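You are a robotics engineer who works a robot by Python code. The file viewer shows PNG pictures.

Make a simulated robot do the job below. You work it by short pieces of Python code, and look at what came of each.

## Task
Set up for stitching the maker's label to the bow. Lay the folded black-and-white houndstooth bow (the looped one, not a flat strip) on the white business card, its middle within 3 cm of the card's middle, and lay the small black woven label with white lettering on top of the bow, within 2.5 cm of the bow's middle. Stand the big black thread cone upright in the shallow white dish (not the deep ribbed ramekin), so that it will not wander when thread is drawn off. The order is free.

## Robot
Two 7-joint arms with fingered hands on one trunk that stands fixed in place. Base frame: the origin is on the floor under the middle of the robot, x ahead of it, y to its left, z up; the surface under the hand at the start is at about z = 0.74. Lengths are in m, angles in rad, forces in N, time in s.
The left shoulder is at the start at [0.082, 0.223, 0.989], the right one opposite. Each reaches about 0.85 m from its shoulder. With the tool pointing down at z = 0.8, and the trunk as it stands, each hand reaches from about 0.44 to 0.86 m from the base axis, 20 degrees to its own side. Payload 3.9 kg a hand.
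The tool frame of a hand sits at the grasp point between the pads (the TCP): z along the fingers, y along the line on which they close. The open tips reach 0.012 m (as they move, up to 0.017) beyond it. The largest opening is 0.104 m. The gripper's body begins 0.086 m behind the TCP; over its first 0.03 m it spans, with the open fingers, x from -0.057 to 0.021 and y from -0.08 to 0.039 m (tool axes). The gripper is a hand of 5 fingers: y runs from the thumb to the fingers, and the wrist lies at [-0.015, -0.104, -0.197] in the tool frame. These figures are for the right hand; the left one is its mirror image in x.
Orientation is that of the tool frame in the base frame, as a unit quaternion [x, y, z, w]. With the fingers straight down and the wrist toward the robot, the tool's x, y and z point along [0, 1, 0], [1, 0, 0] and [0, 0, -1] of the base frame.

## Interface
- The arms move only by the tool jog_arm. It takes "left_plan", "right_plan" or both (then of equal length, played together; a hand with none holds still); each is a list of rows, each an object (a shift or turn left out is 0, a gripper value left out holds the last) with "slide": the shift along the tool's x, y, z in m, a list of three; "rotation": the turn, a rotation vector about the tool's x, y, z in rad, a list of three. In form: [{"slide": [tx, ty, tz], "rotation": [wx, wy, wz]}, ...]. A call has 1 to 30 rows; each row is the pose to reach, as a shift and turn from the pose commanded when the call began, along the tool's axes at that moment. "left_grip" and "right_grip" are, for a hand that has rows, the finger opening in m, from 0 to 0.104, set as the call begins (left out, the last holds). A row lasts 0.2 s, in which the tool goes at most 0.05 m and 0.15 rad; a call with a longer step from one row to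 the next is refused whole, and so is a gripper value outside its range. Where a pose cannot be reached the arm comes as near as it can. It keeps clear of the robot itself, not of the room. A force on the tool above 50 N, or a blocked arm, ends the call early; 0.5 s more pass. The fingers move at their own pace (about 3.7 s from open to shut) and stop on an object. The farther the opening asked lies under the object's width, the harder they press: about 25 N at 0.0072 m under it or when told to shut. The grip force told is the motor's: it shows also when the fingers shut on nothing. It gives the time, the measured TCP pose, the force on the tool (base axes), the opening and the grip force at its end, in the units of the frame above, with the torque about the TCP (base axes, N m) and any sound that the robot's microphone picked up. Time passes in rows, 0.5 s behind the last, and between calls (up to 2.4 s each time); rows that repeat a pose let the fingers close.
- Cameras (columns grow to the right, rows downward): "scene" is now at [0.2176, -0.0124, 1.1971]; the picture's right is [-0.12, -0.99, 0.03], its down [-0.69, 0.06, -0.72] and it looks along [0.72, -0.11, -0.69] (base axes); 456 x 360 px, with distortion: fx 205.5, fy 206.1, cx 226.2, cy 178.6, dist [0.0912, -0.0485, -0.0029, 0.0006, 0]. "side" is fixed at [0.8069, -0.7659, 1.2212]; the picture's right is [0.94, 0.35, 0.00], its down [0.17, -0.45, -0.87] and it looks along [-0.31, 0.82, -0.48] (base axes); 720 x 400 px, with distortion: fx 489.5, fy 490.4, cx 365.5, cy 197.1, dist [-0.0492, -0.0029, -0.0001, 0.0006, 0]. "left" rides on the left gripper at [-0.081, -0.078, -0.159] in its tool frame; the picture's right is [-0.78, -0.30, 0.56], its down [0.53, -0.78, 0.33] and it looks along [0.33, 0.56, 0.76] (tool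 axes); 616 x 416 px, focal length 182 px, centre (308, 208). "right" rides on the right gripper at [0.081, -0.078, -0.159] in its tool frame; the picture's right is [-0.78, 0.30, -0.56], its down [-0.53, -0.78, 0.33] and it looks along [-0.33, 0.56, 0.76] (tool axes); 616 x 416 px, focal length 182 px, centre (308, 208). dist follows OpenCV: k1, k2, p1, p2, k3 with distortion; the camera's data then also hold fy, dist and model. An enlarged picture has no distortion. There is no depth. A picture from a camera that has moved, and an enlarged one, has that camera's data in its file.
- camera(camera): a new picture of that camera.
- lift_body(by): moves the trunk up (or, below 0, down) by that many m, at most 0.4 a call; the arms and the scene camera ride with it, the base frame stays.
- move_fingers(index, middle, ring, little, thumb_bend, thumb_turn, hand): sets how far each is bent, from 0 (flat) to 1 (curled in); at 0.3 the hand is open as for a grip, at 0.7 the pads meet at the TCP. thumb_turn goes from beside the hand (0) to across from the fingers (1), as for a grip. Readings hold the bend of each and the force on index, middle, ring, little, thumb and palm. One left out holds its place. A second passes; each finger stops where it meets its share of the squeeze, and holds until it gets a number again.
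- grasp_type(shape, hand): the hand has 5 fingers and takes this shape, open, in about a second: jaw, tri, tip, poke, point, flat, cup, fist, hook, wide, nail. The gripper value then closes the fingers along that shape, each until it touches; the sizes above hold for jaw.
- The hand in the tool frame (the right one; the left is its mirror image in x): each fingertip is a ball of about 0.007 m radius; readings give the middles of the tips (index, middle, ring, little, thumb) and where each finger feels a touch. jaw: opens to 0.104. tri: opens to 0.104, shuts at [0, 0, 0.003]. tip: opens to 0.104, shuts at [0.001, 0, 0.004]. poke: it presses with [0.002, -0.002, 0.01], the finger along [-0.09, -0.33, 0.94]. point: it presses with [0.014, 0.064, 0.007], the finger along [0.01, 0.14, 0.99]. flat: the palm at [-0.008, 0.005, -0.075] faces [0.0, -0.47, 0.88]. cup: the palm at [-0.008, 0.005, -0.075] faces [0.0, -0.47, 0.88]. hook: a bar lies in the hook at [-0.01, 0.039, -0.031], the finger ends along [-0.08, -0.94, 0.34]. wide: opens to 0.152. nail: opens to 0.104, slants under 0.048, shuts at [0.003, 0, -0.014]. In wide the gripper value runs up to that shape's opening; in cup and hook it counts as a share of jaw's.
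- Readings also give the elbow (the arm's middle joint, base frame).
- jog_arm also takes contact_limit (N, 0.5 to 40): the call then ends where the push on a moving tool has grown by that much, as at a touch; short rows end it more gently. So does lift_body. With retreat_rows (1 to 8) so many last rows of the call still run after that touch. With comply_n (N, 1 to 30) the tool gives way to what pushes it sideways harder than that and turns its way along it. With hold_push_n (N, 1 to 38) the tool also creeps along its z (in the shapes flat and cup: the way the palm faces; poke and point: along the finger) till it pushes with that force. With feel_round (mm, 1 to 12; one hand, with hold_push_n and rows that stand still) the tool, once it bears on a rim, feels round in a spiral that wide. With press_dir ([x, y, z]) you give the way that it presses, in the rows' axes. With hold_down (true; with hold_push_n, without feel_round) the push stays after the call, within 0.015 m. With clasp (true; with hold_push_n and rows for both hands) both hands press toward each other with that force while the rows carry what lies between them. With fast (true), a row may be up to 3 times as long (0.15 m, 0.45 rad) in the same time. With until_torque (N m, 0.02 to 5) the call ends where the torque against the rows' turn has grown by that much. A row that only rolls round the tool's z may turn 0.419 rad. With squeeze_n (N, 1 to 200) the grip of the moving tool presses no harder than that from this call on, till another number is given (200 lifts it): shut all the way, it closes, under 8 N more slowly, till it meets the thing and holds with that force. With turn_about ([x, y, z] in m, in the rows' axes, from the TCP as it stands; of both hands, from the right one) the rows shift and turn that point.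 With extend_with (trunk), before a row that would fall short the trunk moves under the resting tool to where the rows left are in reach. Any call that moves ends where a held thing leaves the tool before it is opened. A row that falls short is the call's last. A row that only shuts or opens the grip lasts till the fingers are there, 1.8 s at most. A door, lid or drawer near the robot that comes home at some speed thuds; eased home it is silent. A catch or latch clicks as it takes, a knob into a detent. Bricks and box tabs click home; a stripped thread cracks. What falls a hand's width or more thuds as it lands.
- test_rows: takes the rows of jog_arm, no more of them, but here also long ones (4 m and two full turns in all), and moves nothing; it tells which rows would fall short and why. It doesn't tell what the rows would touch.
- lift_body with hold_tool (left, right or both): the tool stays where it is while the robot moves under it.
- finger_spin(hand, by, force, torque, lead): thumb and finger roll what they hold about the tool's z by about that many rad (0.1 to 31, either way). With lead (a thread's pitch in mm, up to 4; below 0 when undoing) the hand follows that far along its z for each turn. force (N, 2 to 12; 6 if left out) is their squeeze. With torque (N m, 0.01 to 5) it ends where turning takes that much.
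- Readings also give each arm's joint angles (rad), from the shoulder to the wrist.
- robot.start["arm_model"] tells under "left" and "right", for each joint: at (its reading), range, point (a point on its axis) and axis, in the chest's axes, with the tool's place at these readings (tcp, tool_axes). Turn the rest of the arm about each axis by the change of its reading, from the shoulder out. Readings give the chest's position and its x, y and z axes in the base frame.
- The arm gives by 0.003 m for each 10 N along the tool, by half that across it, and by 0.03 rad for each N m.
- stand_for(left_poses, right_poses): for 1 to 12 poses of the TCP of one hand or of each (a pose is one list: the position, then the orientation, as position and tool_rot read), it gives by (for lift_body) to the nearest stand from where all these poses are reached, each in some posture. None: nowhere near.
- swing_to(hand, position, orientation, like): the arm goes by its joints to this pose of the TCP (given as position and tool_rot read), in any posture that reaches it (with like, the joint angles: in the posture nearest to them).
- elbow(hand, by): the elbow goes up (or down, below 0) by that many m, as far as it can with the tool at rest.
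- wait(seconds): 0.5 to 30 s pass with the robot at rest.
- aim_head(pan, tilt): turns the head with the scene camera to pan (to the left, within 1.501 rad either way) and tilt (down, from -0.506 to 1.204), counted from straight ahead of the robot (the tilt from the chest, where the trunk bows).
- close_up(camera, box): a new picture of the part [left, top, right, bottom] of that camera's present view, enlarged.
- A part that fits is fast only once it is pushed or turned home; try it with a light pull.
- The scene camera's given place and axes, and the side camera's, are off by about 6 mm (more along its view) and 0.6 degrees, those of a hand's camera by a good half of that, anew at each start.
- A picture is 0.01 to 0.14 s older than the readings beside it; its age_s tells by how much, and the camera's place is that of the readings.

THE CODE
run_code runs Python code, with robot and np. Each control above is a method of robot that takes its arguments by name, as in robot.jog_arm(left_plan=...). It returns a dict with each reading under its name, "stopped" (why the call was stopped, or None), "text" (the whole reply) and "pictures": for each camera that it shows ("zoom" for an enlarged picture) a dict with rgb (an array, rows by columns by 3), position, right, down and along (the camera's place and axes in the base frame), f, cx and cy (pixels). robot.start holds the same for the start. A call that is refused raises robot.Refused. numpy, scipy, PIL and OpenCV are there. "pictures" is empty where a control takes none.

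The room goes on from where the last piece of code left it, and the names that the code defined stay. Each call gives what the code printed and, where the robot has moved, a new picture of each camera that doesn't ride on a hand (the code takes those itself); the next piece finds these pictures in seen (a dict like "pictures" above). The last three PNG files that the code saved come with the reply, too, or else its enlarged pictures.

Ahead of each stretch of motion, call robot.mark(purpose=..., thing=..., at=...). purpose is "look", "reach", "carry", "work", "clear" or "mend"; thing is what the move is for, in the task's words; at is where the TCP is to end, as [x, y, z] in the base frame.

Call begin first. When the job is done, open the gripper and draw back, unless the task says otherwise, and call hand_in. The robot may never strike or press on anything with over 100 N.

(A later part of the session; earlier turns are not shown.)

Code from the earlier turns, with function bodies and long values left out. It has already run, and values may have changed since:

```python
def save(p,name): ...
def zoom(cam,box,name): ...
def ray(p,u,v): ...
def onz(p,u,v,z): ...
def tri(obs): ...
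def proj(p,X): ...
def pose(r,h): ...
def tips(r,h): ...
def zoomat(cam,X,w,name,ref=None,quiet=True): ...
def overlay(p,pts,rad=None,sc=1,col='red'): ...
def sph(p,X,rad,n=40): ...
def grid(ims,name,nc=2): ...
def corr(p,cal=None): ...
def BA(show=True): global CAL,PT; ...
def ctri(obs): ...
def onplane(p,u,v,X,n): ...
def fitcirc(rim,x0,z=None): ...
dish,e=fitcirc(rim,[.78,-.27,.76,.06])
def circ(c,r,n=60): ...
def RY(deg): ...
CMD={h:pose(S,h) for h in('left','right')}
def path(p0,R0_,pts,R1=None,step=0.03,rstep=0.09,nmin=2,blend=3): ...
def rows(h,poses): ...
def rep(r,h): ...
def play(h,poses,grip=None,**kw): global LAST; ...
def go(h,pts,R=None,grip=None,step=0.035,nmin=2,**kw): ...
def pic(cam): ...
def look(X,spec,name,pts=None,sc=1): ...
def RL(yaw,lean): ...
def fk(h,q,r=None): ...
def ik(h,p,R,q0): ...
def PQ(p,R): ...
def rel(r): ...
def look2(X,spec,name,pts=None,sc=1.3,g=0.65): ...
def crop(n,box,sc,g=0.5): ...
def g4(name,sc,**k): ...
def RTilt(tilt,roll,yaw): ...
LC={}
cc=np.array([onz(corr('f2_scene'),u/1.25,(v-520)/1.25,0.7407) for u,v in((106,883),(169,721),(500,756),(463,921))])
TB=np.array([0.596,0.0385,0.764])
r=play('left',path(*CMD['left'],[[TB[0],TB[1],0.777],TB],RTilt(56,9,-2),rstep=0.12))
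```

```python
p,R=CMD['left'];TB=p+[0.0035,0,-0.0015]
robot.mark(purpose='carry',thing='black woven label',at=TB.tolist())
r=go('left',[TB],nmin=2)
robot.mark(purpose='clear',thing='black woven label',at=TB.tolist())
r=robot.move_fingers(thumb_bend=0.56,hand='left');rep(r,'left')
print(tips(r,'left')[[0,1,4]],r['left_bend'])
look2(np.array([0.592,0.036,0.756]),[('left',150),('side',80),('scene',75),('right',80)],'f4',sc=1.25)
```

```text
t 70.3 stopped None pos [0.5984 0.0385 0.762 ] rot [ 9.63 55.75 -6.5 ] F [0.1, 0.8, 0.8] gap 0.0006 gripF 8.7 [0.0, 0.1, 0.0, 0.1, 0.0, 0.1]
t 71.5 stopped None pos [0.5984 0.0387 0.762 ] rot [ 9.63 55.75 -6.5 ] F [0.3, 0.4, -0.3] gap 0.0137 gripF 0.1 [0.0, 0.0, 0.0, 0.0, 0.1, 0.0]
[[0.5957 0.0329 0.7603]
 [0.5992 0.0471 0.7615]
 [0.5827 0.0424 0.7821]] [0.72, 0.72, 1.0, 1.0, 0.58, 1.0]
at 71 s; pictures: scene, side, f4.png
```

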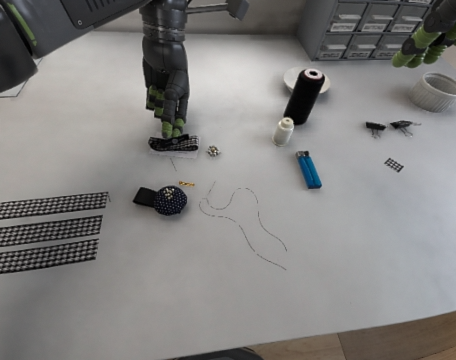

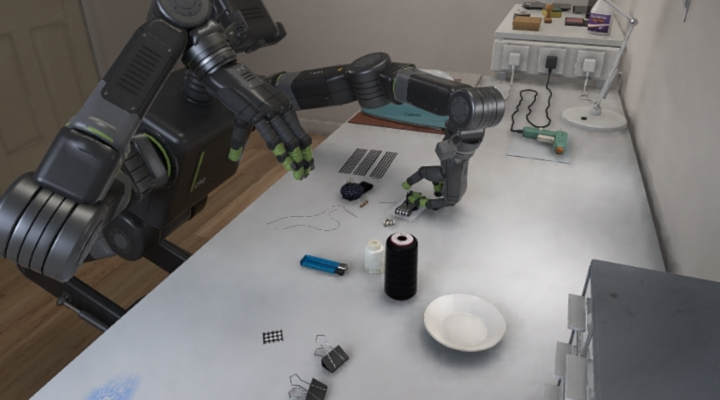

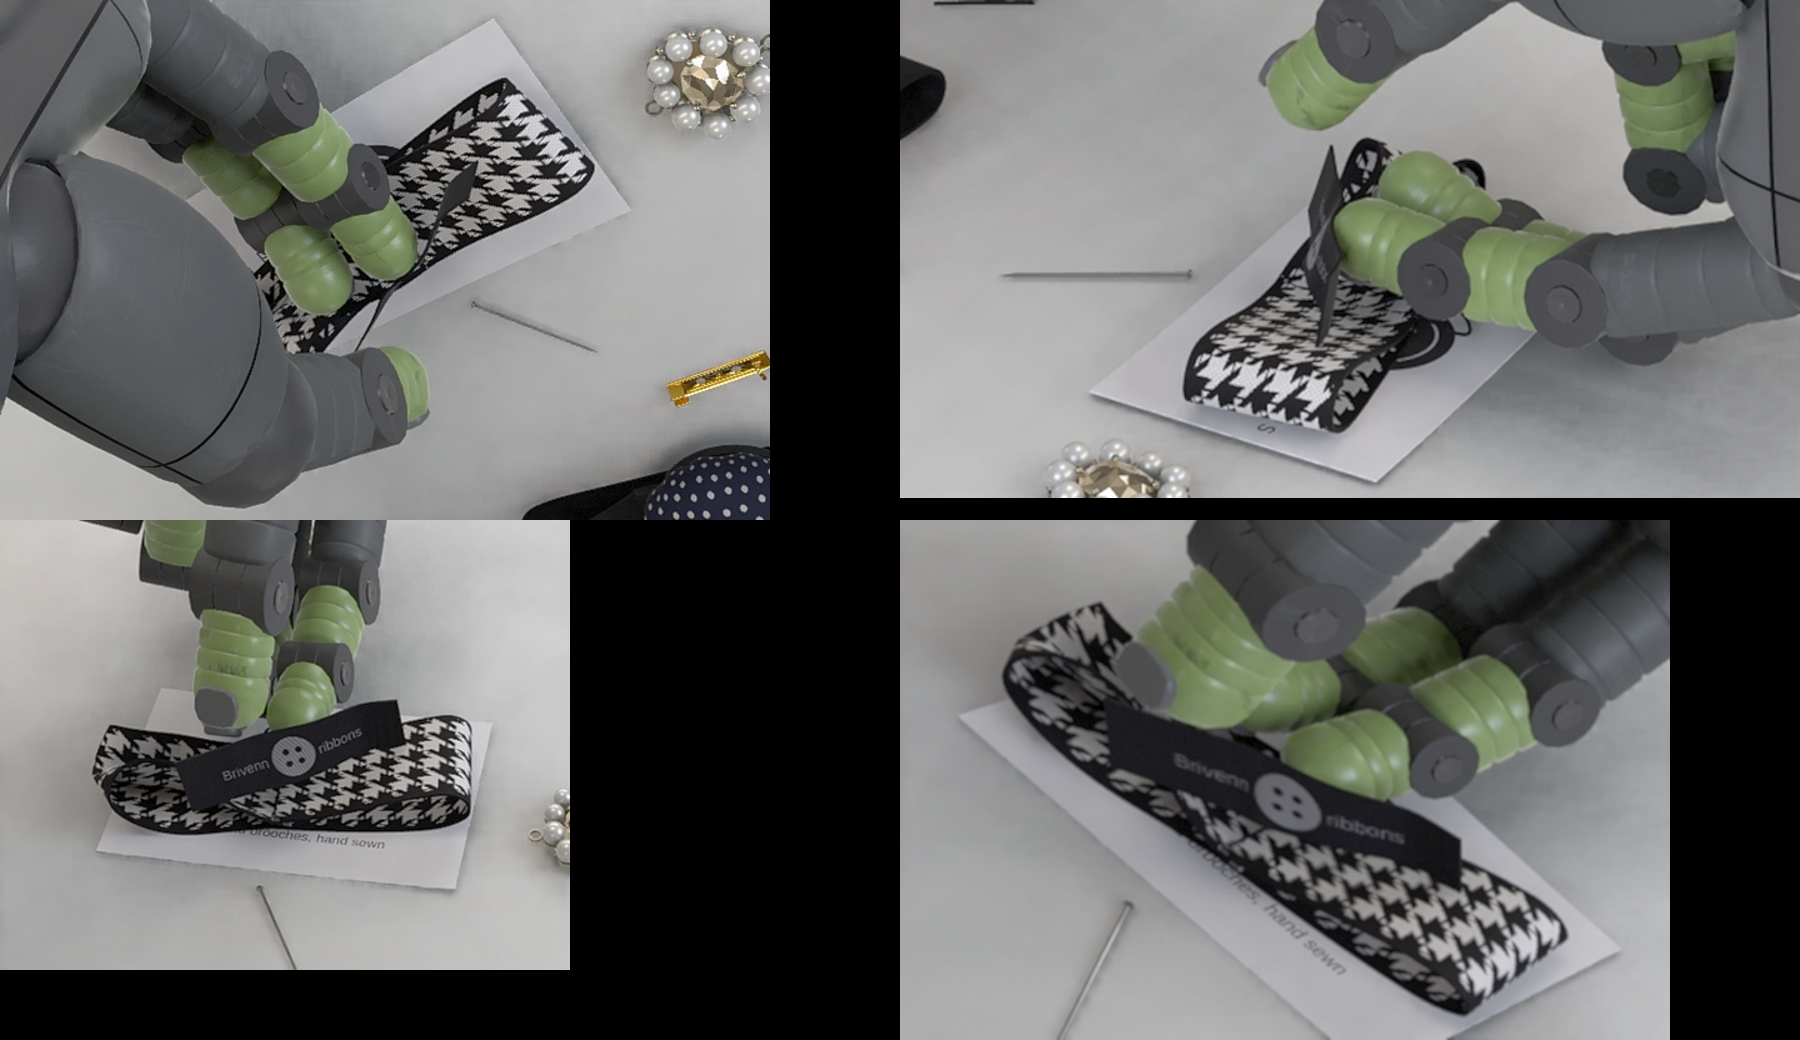

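```python
for nm,k in {'rtop':dict(side=(1333,288),scene=(398,700),right=(1460,838),left=(476,180)),
'rlow':dict(side=(1319,346),scene=(405,742),right=(1460,888),left=(478,160)),
'Btop':dict(scene=(178,763),right=(1105,701),side=(1332,145)),
'Blow':dict(scene=(190,811),right=(1111,766),side=(1309,208)),
'logo':dict(scene=(294,757),right=(1287,802),side=(1314,252)),
}.items():
    LC[nm],e=g4('f4',1.25,**k);print(nm,LC[nm],e)
look2(np.array([0.585,0.045,0.754]),[('left',90),('side',50),('scene',45),('right',45)],'f5',sc=1.25,g=0.5)
```

```text
rtop [0.5966 0.0069 0.7638] [1.1 1.3 1.3 3.3]
rlow [0.5947 0.0068 0.7524] [0.9 1.1 0.6 1.5]
Btop [0.5815 0.0581 0.7623] [0.8 0.6 1. ]
Blow [0.5784 0.0573 0.7496] [0.9 1.1 0.8]
logo [0.587  0.0327 0.7564] [0.6 0.9 0.5]
at 71 s; pictures: f5.png
```

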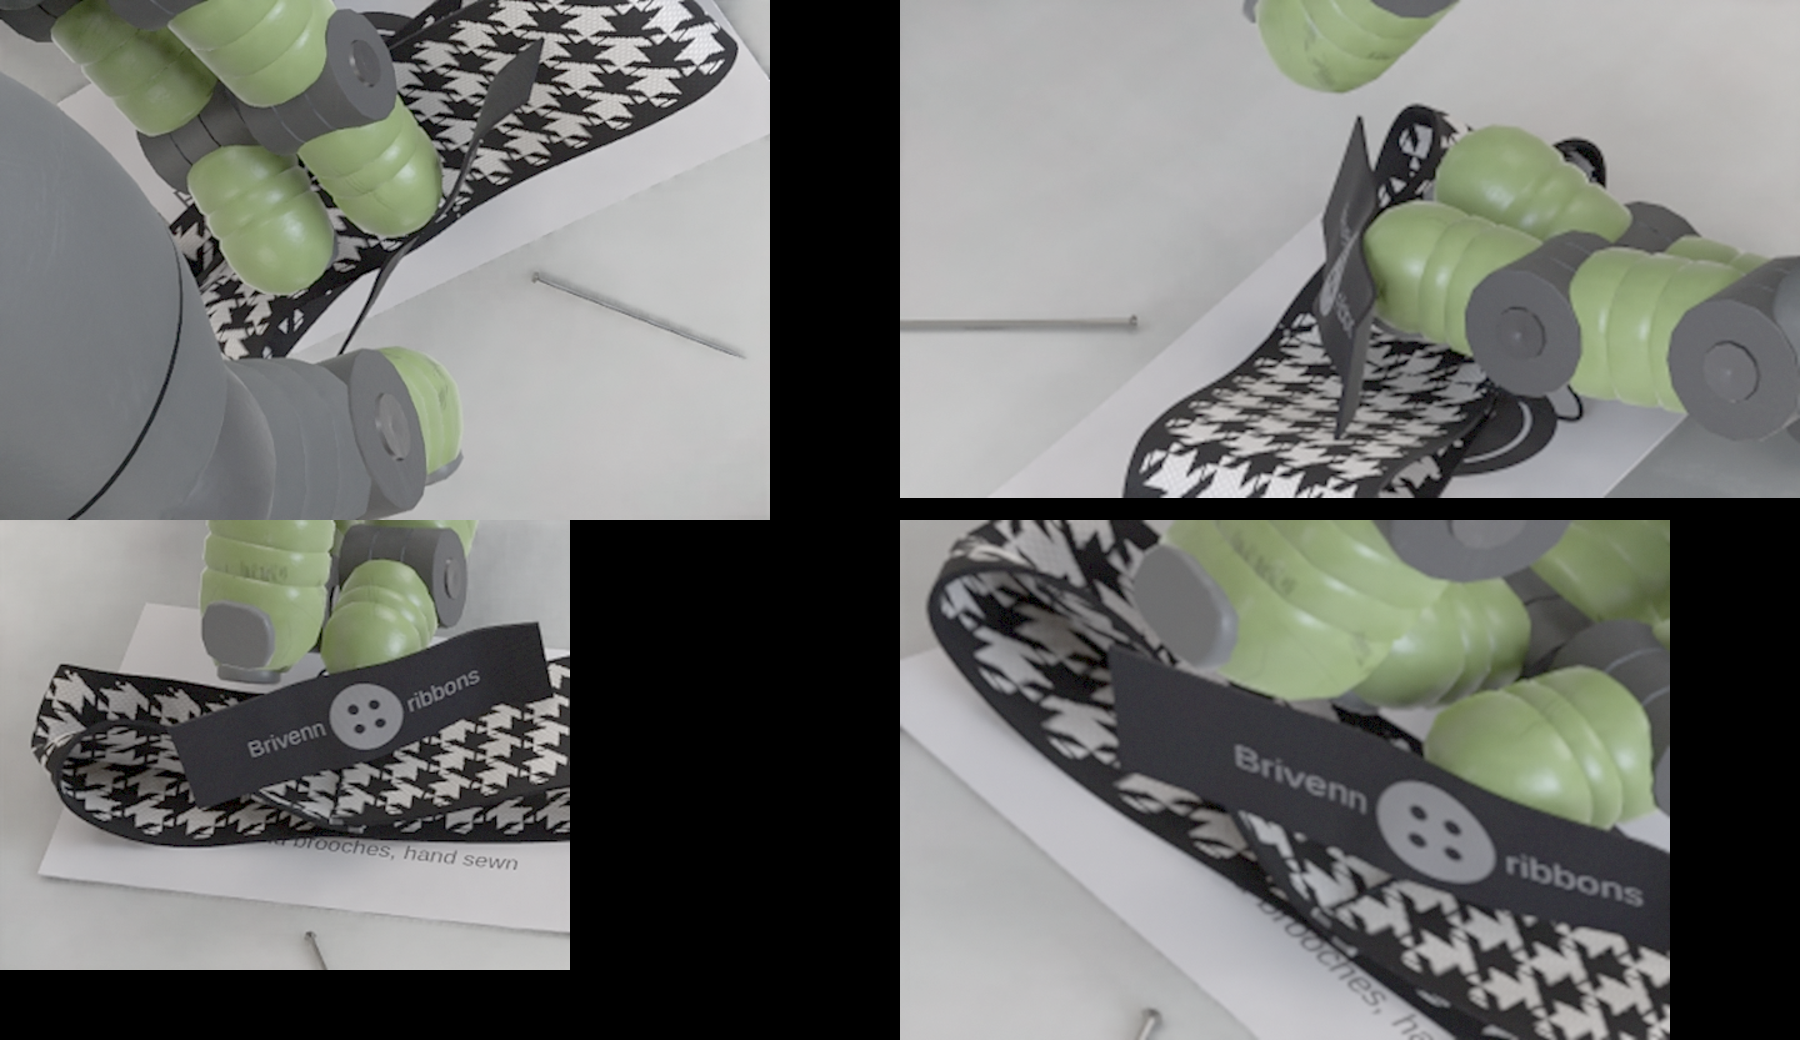

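```python
p,R=CMD['left']
robot.mark(purpose='clear',thing='black woven label',at=(p+[0.02,0,0.001]).tolist())
r=go('left',[p+[0.02,0,0.001]],step=0.004)
print(tips(r,'left')[[0,1,4]])
look2(np.array([0.592,0.036,0.754]),[('left',130),('side',70),('scene',70),('right',70)],'f6',sc=1.25)
```

```text
t 73.9 stopped None pos [0.6185 0.0393 0.7632] rot [ 9.46 55.72 -6.25] F [0.1, -0.4, -0.1] gap 0.0137 gripF 0.1 [0.1, 0.0, 0.1, 0.0, 0.0, 0.0]
[[0.6158 0.0335 0.7615]
 [0.6193 0.0477 0.7627]
 [0.602  0.0436 0.7842]]
at 74 s; pictures: scene, side, f6.png
```

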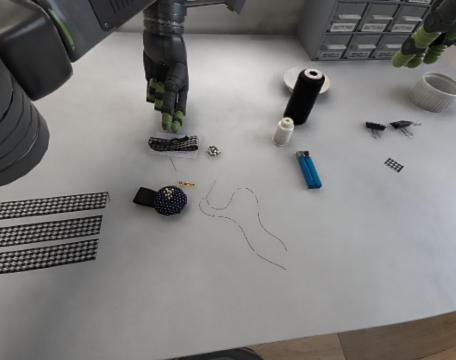

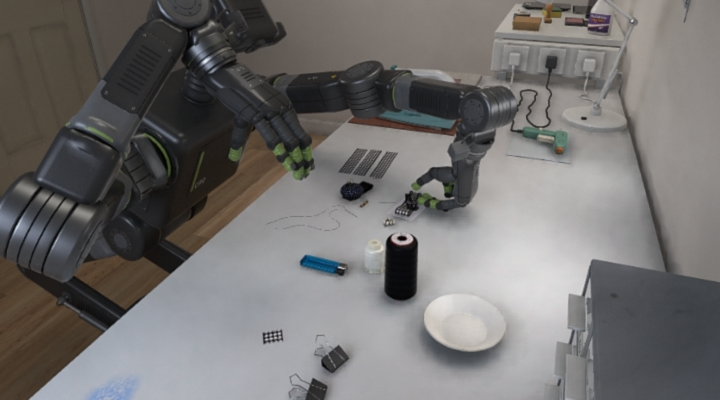

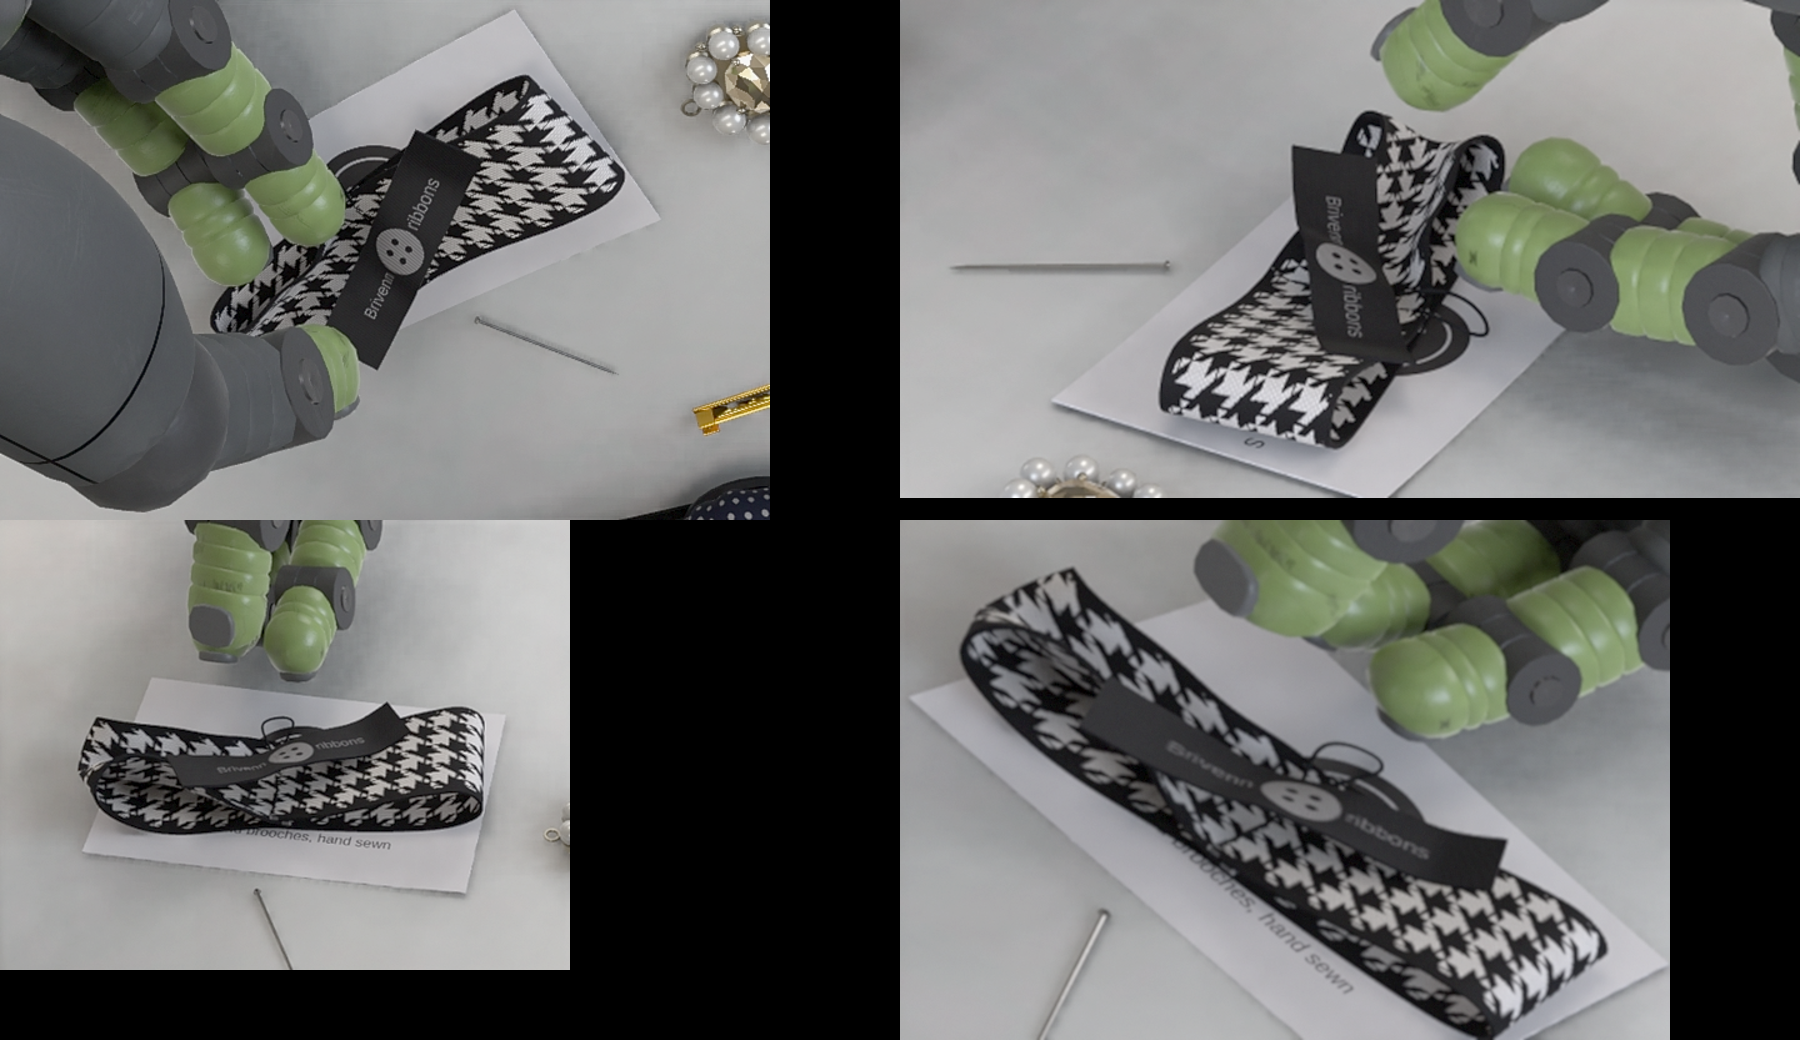

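```python
print('logo',g4('f6',1.25,left=(400,252),side=(1346,266),scene=(291,753),right=(1302,803)))
p,R=CMD['left'];PK=np.array([0.60,0.17,0.88])
pl=path(p,R,[p+[0.008,0,0.09],PK],RTilt(12,0,0),rstep=0.12)
tr=robot.test_rows(left_plan=rows('left',pl));print(tr['text'])
robot.mark(purpose='clear',thing='black woven label',at=PK.tolist())
r=play('left',pl)
CMD['right']=pose(r,'right');print(CMD['right'])
C=PT['conetop'];D=dish[:3]
GC=np.array([C[0],C[1]+0.005,0.812]);GD=np.array([D[0],D[1]+0.005,0.818])
tr=robot.test_rows(right_plan=rows('right',[(GC+[0,0,0.07],RY(0)),(GC,RY(0)),(GC+[0,0,0.05],RY(0)),(GD+[0,0,0.04],RY(0)),(GD-[0,0,0.006],RY(0)),(GD+[0,0,0.08],RY(0)),(np.array([0.6,-0.27,0.93]),RY(0))]));print(tr['text'])
q=np.array(r['right_joint angles'])
for p in(GC+[0,0,0.07],GC,GD):
    q,e=ik('right',p,RY(0),q);print(q,e,fk('right',q)[2][3])
look2(np.array([0.592,0.036,0.754]),[('left',100),('side',70),('scene',70),('right',70)],'f7',sc=1)
```

```text
logo (array([0.5912, 0.0338, 0.752 ]), array([0.9, 0.9, 0.8, 0.8]))
every row is in reach
left fingertips at the last pose, as now bent (base frame): [[0.599, 0.164, 0.878], [0.6, 0.18, 0.879], [0.608, 0.196, 0.944], [0.608, 0.208, 0.95], [0.572, 0.174, 0.882]]
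t 77.1 stopped None pos [0.6005 0.1714 0.8795] rot [ 0.   12.18  0.32] F [-0.1, -0.7, -1.3] gap 0.0137 gripF 0.2 [0.0, 0.0, 0.0, 0.0, 0.0, 0.0]
(array([ 0.454 , -0.223 ,  0.9327]), array([[ 0.0028,  1.    , -0.0028],
       [ 1.    , -0.0028,  0.0028],
       [ 0.0028, -0.0028, -1.    ]]))
every row is in reach
right fingertips at the last pose, as now bent (base frame): [[0.657, -0.263, 0.928], [0.658, -0.28, 0.927], [0.658, -0.297, 0.931], [0.656, -0.311, 0.95], [0.54, -0.269, 0.929]]
[ 2.276   0.7315 -1.1829  1.6256 -1.8735  1.6823 -2.3247] 4.91079670269234e-08 [ 0.3866 -0.4292  0.9246]
[ 2.1464  0.7991 -1.2237  1.7559 -1.9475  1.5784 -2.2525] 2.228182631469347e-08 [ 0.3789 -0.4458  0.8898]
[ 2.1607  0.6626 -1.2394  1.2393 -1.9582  1.4254 -2.6062] 7.135874613603184e-08 [ 0.4062 -0.4107  0.8961]
at 77 s; pictures: scene, side, f7.png
```

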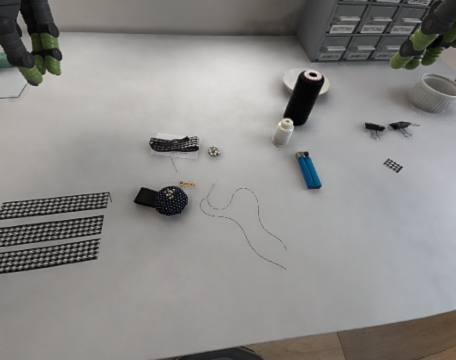

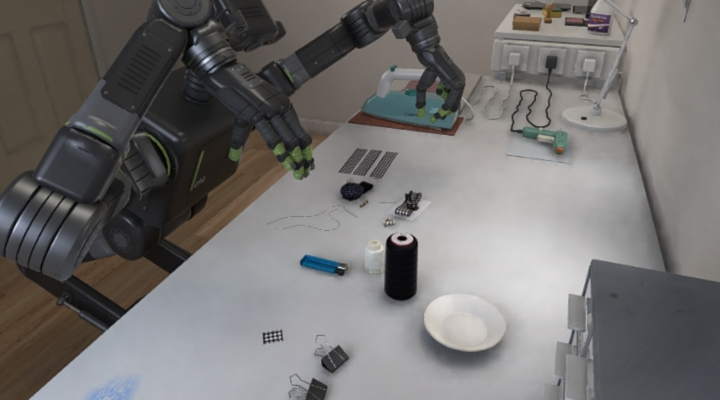

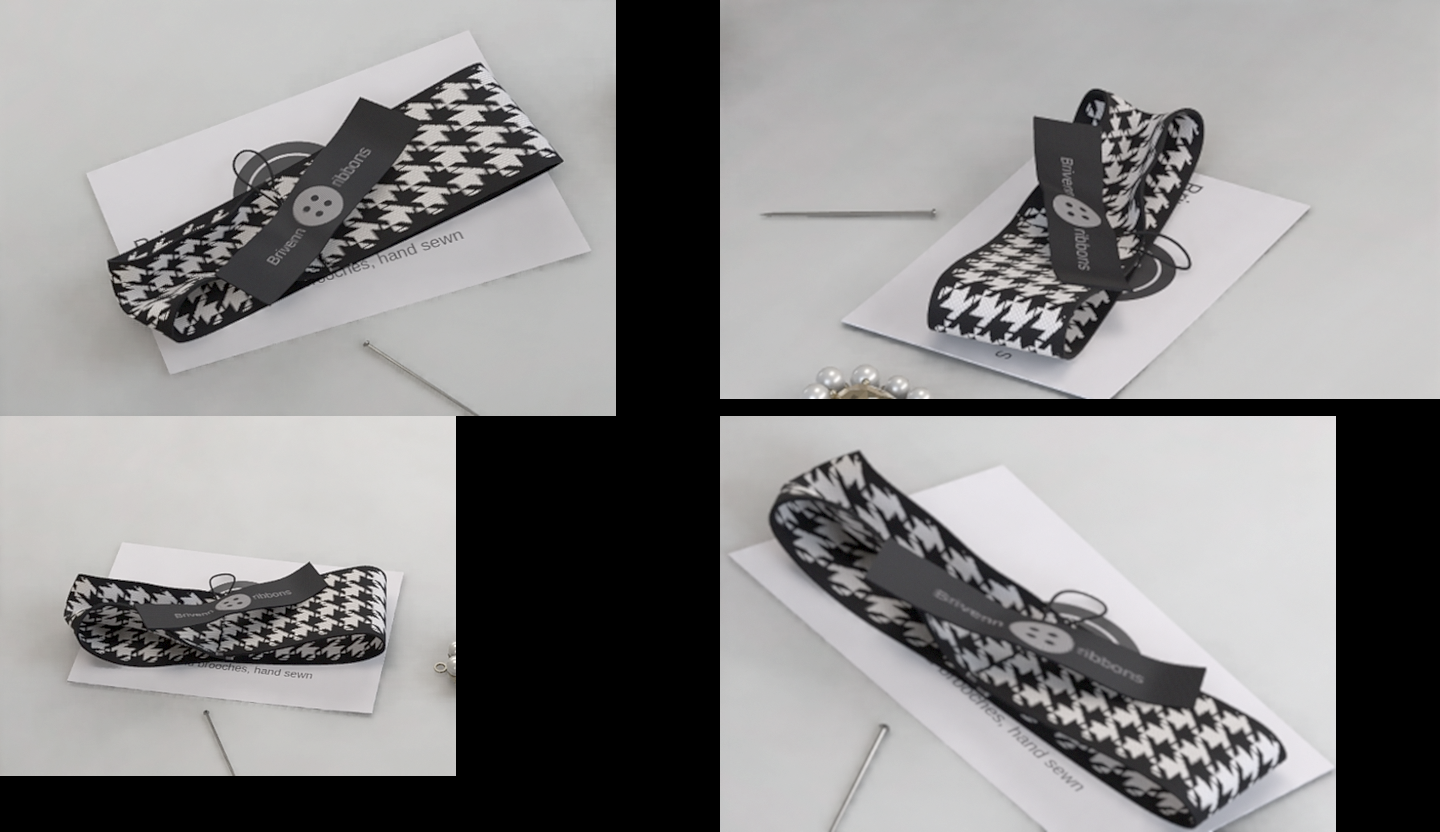

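```python
robot.mark(purpose='reach',thing='big black thread cone',at=GC.tolist())
pl=path(*CMD['right'],[GC+[0,0,0.095],GC+[0,0,0.045],GC],RY(0),step=0.04)
print(np.array([p for p,_ in pl]))
r=play('right',pl,grip=0.076)
print(tips(r,'right'))
look2(np.array([C[0],C[1],0.80]),[('right',220),('side',170),('scene',120),('left',130)],'g1',sc=1)
```

```text
[[ 0.4687 -0.2219  0.9308]
 [ 0.4921 -0.22    0.9277]
 [ 0.5219 -0.2177  0.9238]
 [ 0.556  -0.215   0.919 ]
 [ 0.5921 -0.2122  0.9128]
 [ 0.6274 -0.2095  0.9033]
 [ 0.6501 -0.2077  0.8807]
 [ 0.6501 -0.2077  0.8505]
 [ 0.6501 -0.2077  0.8269]
 [ 0.6501 -0.2077  0.812 ]]
t 80.1 stopped None pos [ 0.6494 -0.2066  0.8133] rot [ 0.    0.   -0.16] F [0.1, 0.7, -0.3] gap 0.0744 gripF 0.0 [0.0, 0.0, 0.0, 0.0, 0.0, 0.0]
[[ 0.6953 -0.2002  0.8096]
 [ 0.6947 -0.2176  0.8093]
 [ 0.6946 -0.2339  0.8136]
 [ 0.695  -0.249   0.8268]
 [ 0.6038 -0.2064  0.8102]]
at 80 s; pictures: scene, side, g1.png
```

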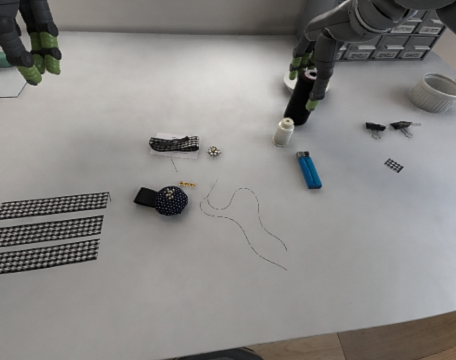

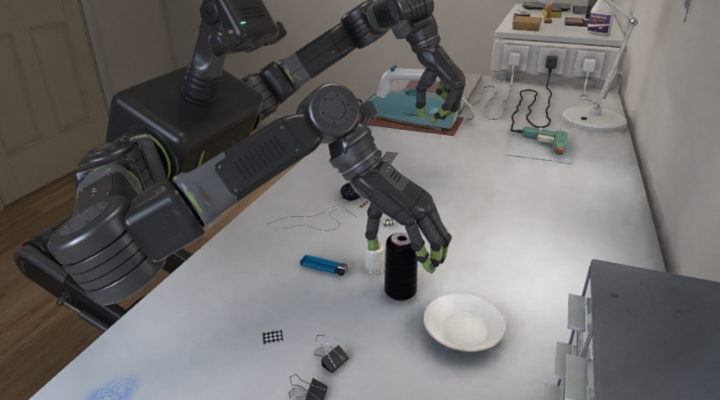

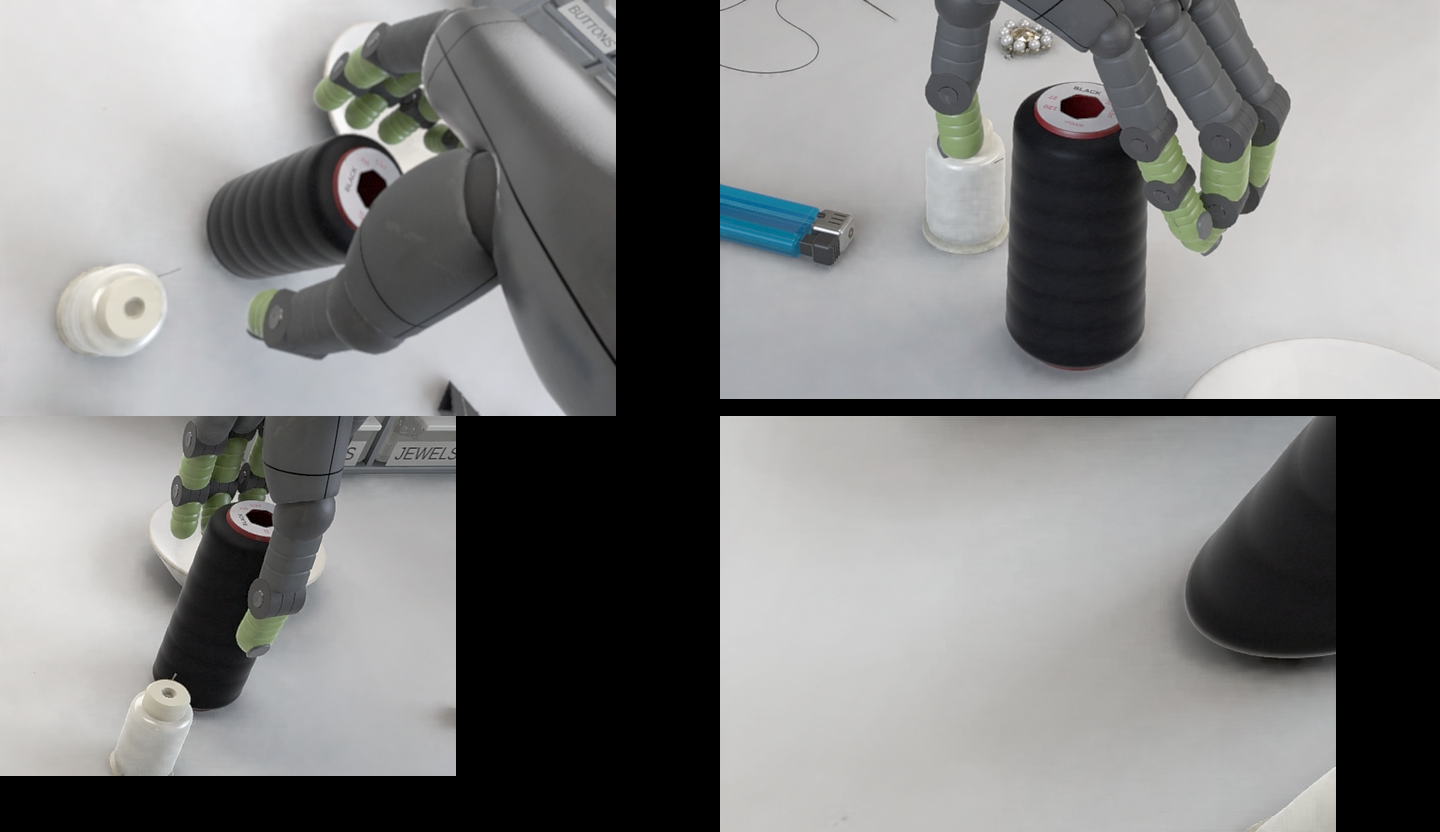

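```python
r=play('right',[CMD['right']],grip=0.034,squeeze_n=12)
print(tips(r,'right'))
def conemodel(c,z0): return np.vstack([circ([c[0],c[1],z0+0.010],0.025,40),circ([c[0],c[1],z0+0.089],0.023,40),[[c[0],c[1],z0+0.098]]])
look2(np.array([C[0],C[1],0.79]),[('right',220),('side',170),('scene',120)],'g2',sc=1,pts=conemodel(C,0.74))
```

```text
t 81.8 stopped None pos [ 0.6495 -0.2064  0.8133] rot [ 0.    0.   -0.16] F [-0.4, -0.1, -0.1] gap 0.0368 gripF 12.1 [4.8, 3.8, 0.5, 0.0, 9.1, 0.1]
[[ 0.6733 -0.2006  0.8087]
 [ 0.6774 -0.2173  0.8091]
 [ 0.6716 -0.2334  0.8128]
 [ 0.6741 -0.249   0.8254]
 [ 0.6251 -0.2049  0.8106]]
at 82 s; pictures: scene, side, g2.png
```

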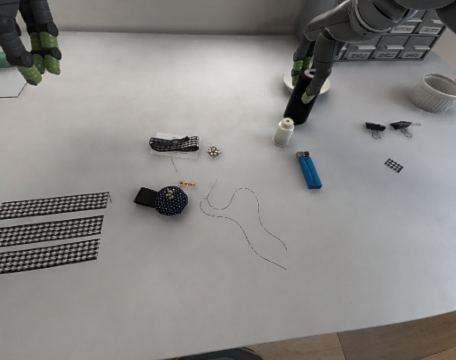

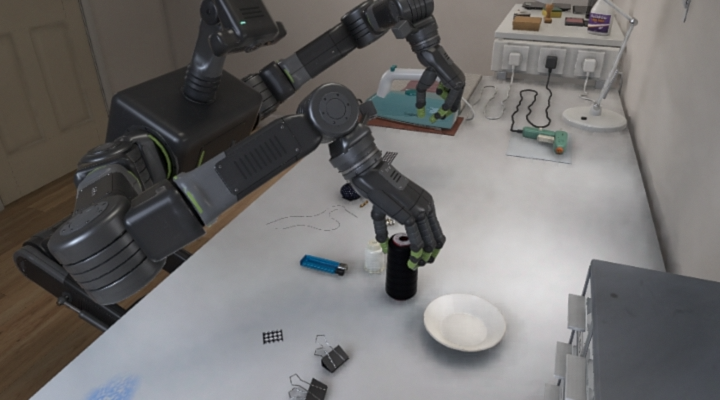

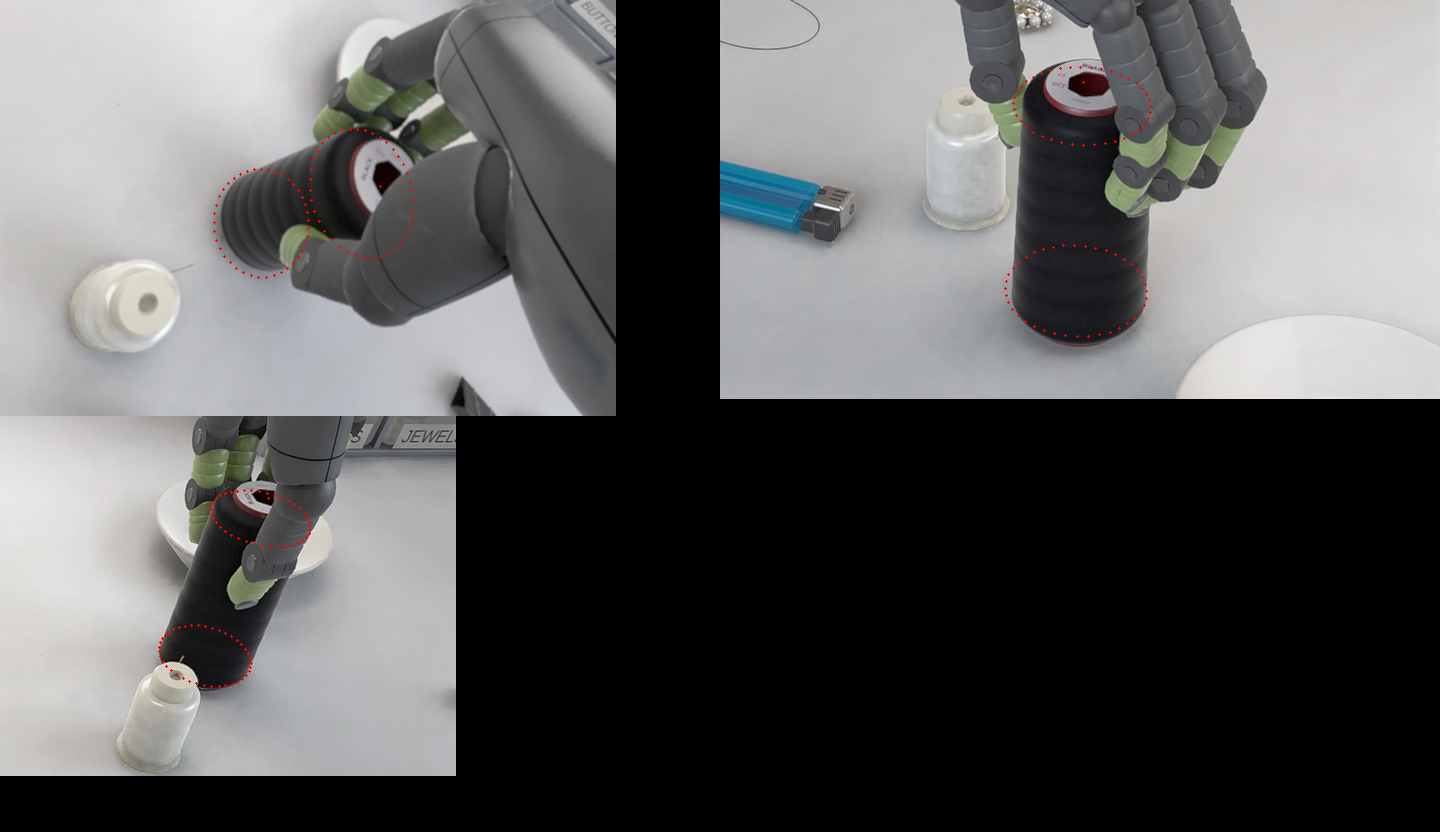

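```python
GD=np.array([D[0]-0.0005,D[1]+0.0055,0.818])
robot.mark(purpose='carry',thing='big black thread cone',at=GD.tolist())
r=go('right',[GC+[0,0,0.052],GD+[0,0,0.046],GD+[0,0,0.010]],step=0.025)
look2(np.array([D[0],D[1],0.79]),[('right',220),('side',210),('scene',110)],'g3',sc=1,pts=conemodel(D,0.756))
```

```text
t 84.4 stopped None pos [ 0.7526 -0.2587  0.8291] rot [-0.16  0.    0.  ] F [0.4, -1.0, -1.1] gap 0.0337 gripF 3.2 [3.0, 2.5, 0.8, 0.1, 6.4, 0.0]
at 84 s; pictures: scene, side, g3.png
```

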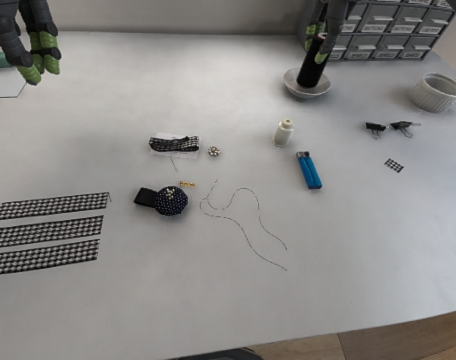

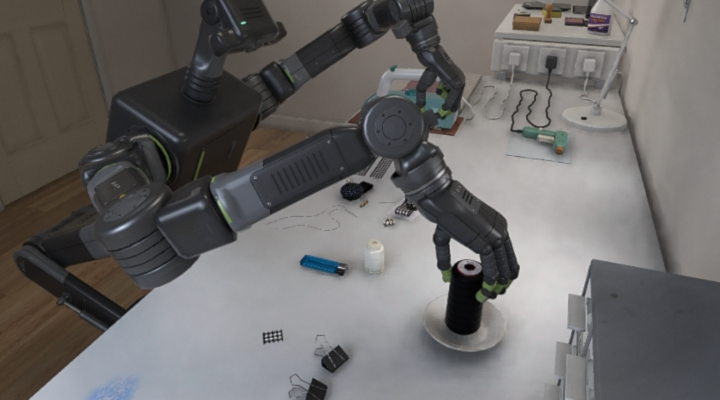

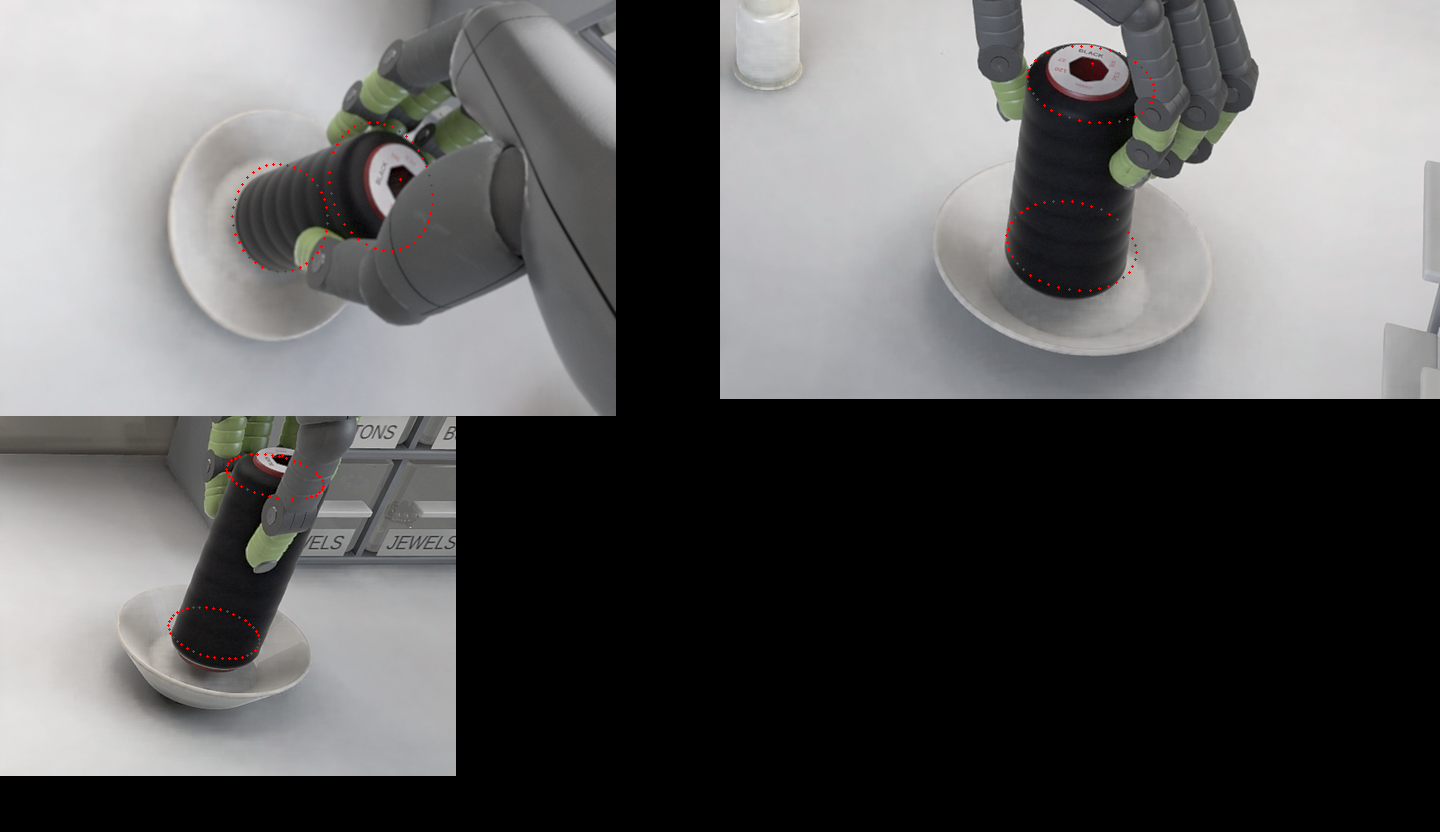

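```python
r=go('right',[GD+[0.001,0.0005,-0.005]],step=0.004,contact_limit=2.5)
look2(np.array([D[0],D[1],0.785]),[('right',220),('side',210),('scene',110)],'g4',sc=1,pts=conemodel(D,0.745))
```

```text
t 86.0 stopped stopped in row 6 (right hand): the force on the tool changed by as much as was asked; the commanded pose now lies on the row's line, as far along as the tool got pos [ 0.7541 -0.2582  0.8217] rot [0. 0. 0.] F [-0.2, 0.2, 0.7] gap 0.033 gripF 5.7 [3.0, 2.2, 1.1, 0.1, 5.8, 0.1]
at 86 s; pictures: scene, side, g4.png
```

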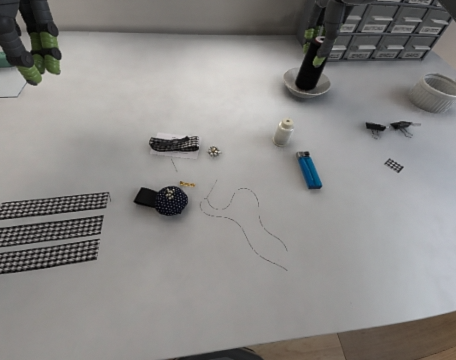

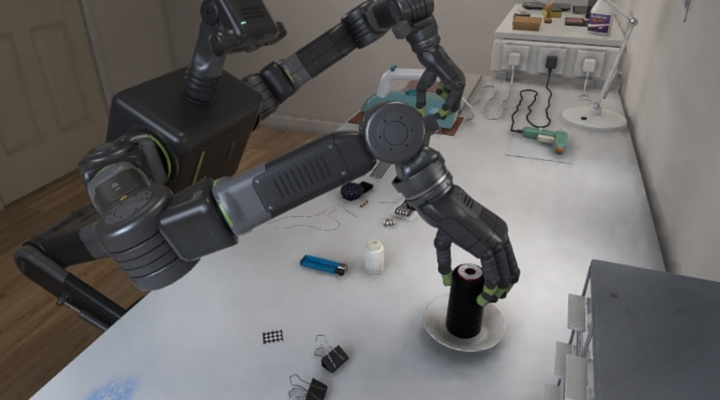

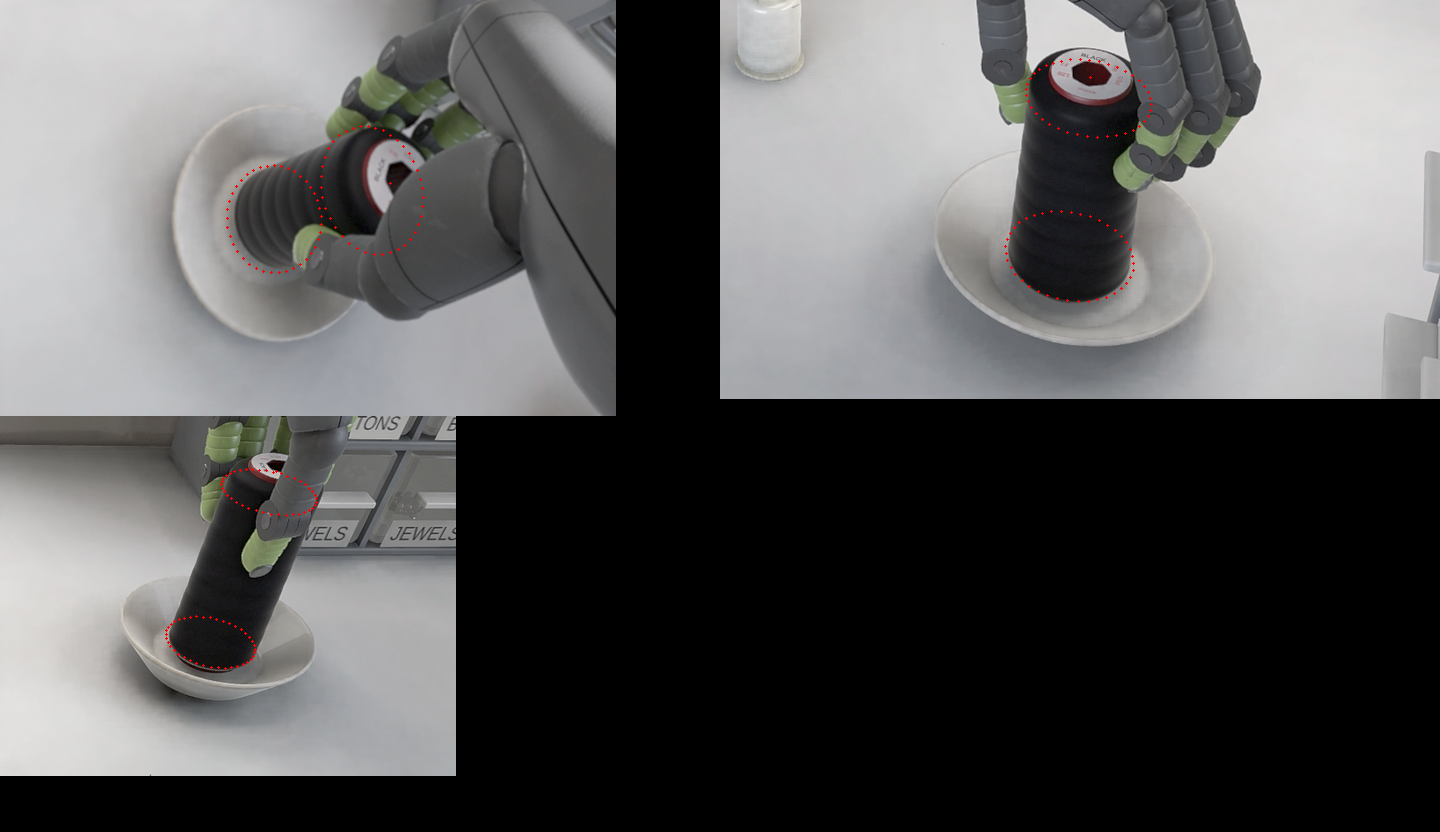

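```python
p,R=CMD['right'];PR=np.array([0.62,-0.27,0.93])
robot.mark(purpose='clear',thing='big black thread cone',at=PR.tolist())
r=play('right',[CMD['right']],grip=0.076)
if r['right_finger_gap']>0.066:
    r=go('right',[p+[0,0,0.06],p+[0,0,0.10],PR],step=0.035)
look2(np.array([D[0],D[1],0.79]),[('right',170),('side',210),('scene',110)],'g5',sc=1,pts=conemodel(D,0.749))
look2(np.array([0.592,0.036,0.754]),[('left',100),('side',80),('scene',70),('right',80)],'g6',sc=1)
print(r['text'])
```

```text
t 87.3 stopped None pos [ 0.7547 -0.2597  0.8208] rot [ 0.    0.   -0.16] F [-0.1, 0.8, -0.4] gap 0.076 gripF 0.0 [0.0, 0.0, 0.0, 0.1, 0.0, 0.1]
t 89.5 stopped None pos [ 0.6174 -0.2708  0.9291] rot [-0.08 -0.24 -0.16] F [-0.2, 1.2, -0.1] gap 0.0761 gripF 0.2 [0.0, 0.0, 0.0, 0.1, 0.0, 0.0]
time_s: 89.5
left_position: [0.6002, 0.1712, 0.8799]
left_tool_rot: [0.701, 0.705, -0.074, -0.074]
left_force: [0.5, -0.3, 0.2]
left_wrist_torque: [0.01, -0.02, 0.02]
left_finger_gap: 0.0137
left_finger_force: 0.0
left_shape: fingers
left_bend: [0.72, 0.72, 1.0, 1.0, 0.58, 1.0]
left_finger forces: [0.0, 0.1, 0.0, 0.0, 0.1, 0.0]
left_fingertips: [[-0.0063, 0.0, 0.002], [0.0083, 0.0007, 0.0012], [0.0249, -0.0046, -0.0651], [0.0379, -0.0068, -0.0697], [0.0034, -0.0267, 0.0026]]
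left_joint angles: [2.677, 0.686, -1.698, 1.62, 1.717, -1.562, 0.925]
left_elbow: [0.3565, 0.4188, 1.0144]
right_position: [0.6174, -0.2708, 0.9291]
right_tool_rot: [0.708, 0.706, 0.001, 0.002]
right_force: [-0.2, 1.2, -0.1]
right_wrist_torque: [-0.01, 0.04, -0.01]
right_finger_gap: 0.0761
right_finger_force: 0.2
right_shape: jaw
right_bend: [0.41, 0.41, 0.41, 0.41, 0.41, 0.99]
right_finger forces: [0.0, 0.0, 0.0, 0.1, 0.0, 0.0]
right_fingertips: [[0.0062, 0.0449, 0.0041], [-0.0109, 0.0448, 0.0035], [-0.028, 0.0452, 0.0007], [-0.0433, 0.0476, -0.0141], [-0.0002, -0.0464, 0.0027]]
right_joint angles: [2.438, 0.881, -1.227, 1.625, -1.731, 1.719, -2.438]
right_elbow: [0.3399, -0.4647, 0.9484]
right joints allow a turn about the tool's z of: [1.92, -0.524]
trunk travel left (down, up): [-0.023, 0.368]
chest position: [0.1074, -0.0008, 0.8757]
chest axes: [[0.8868, 0.0002, -0.4622], [0.0, 1.0, 0.0005], [0.4622, -0.0004, 0.8868]]
head pan, tilt: [-0.126, 0.503]
at 90 s; pictures: scene, side, g5.png, g6.png
```

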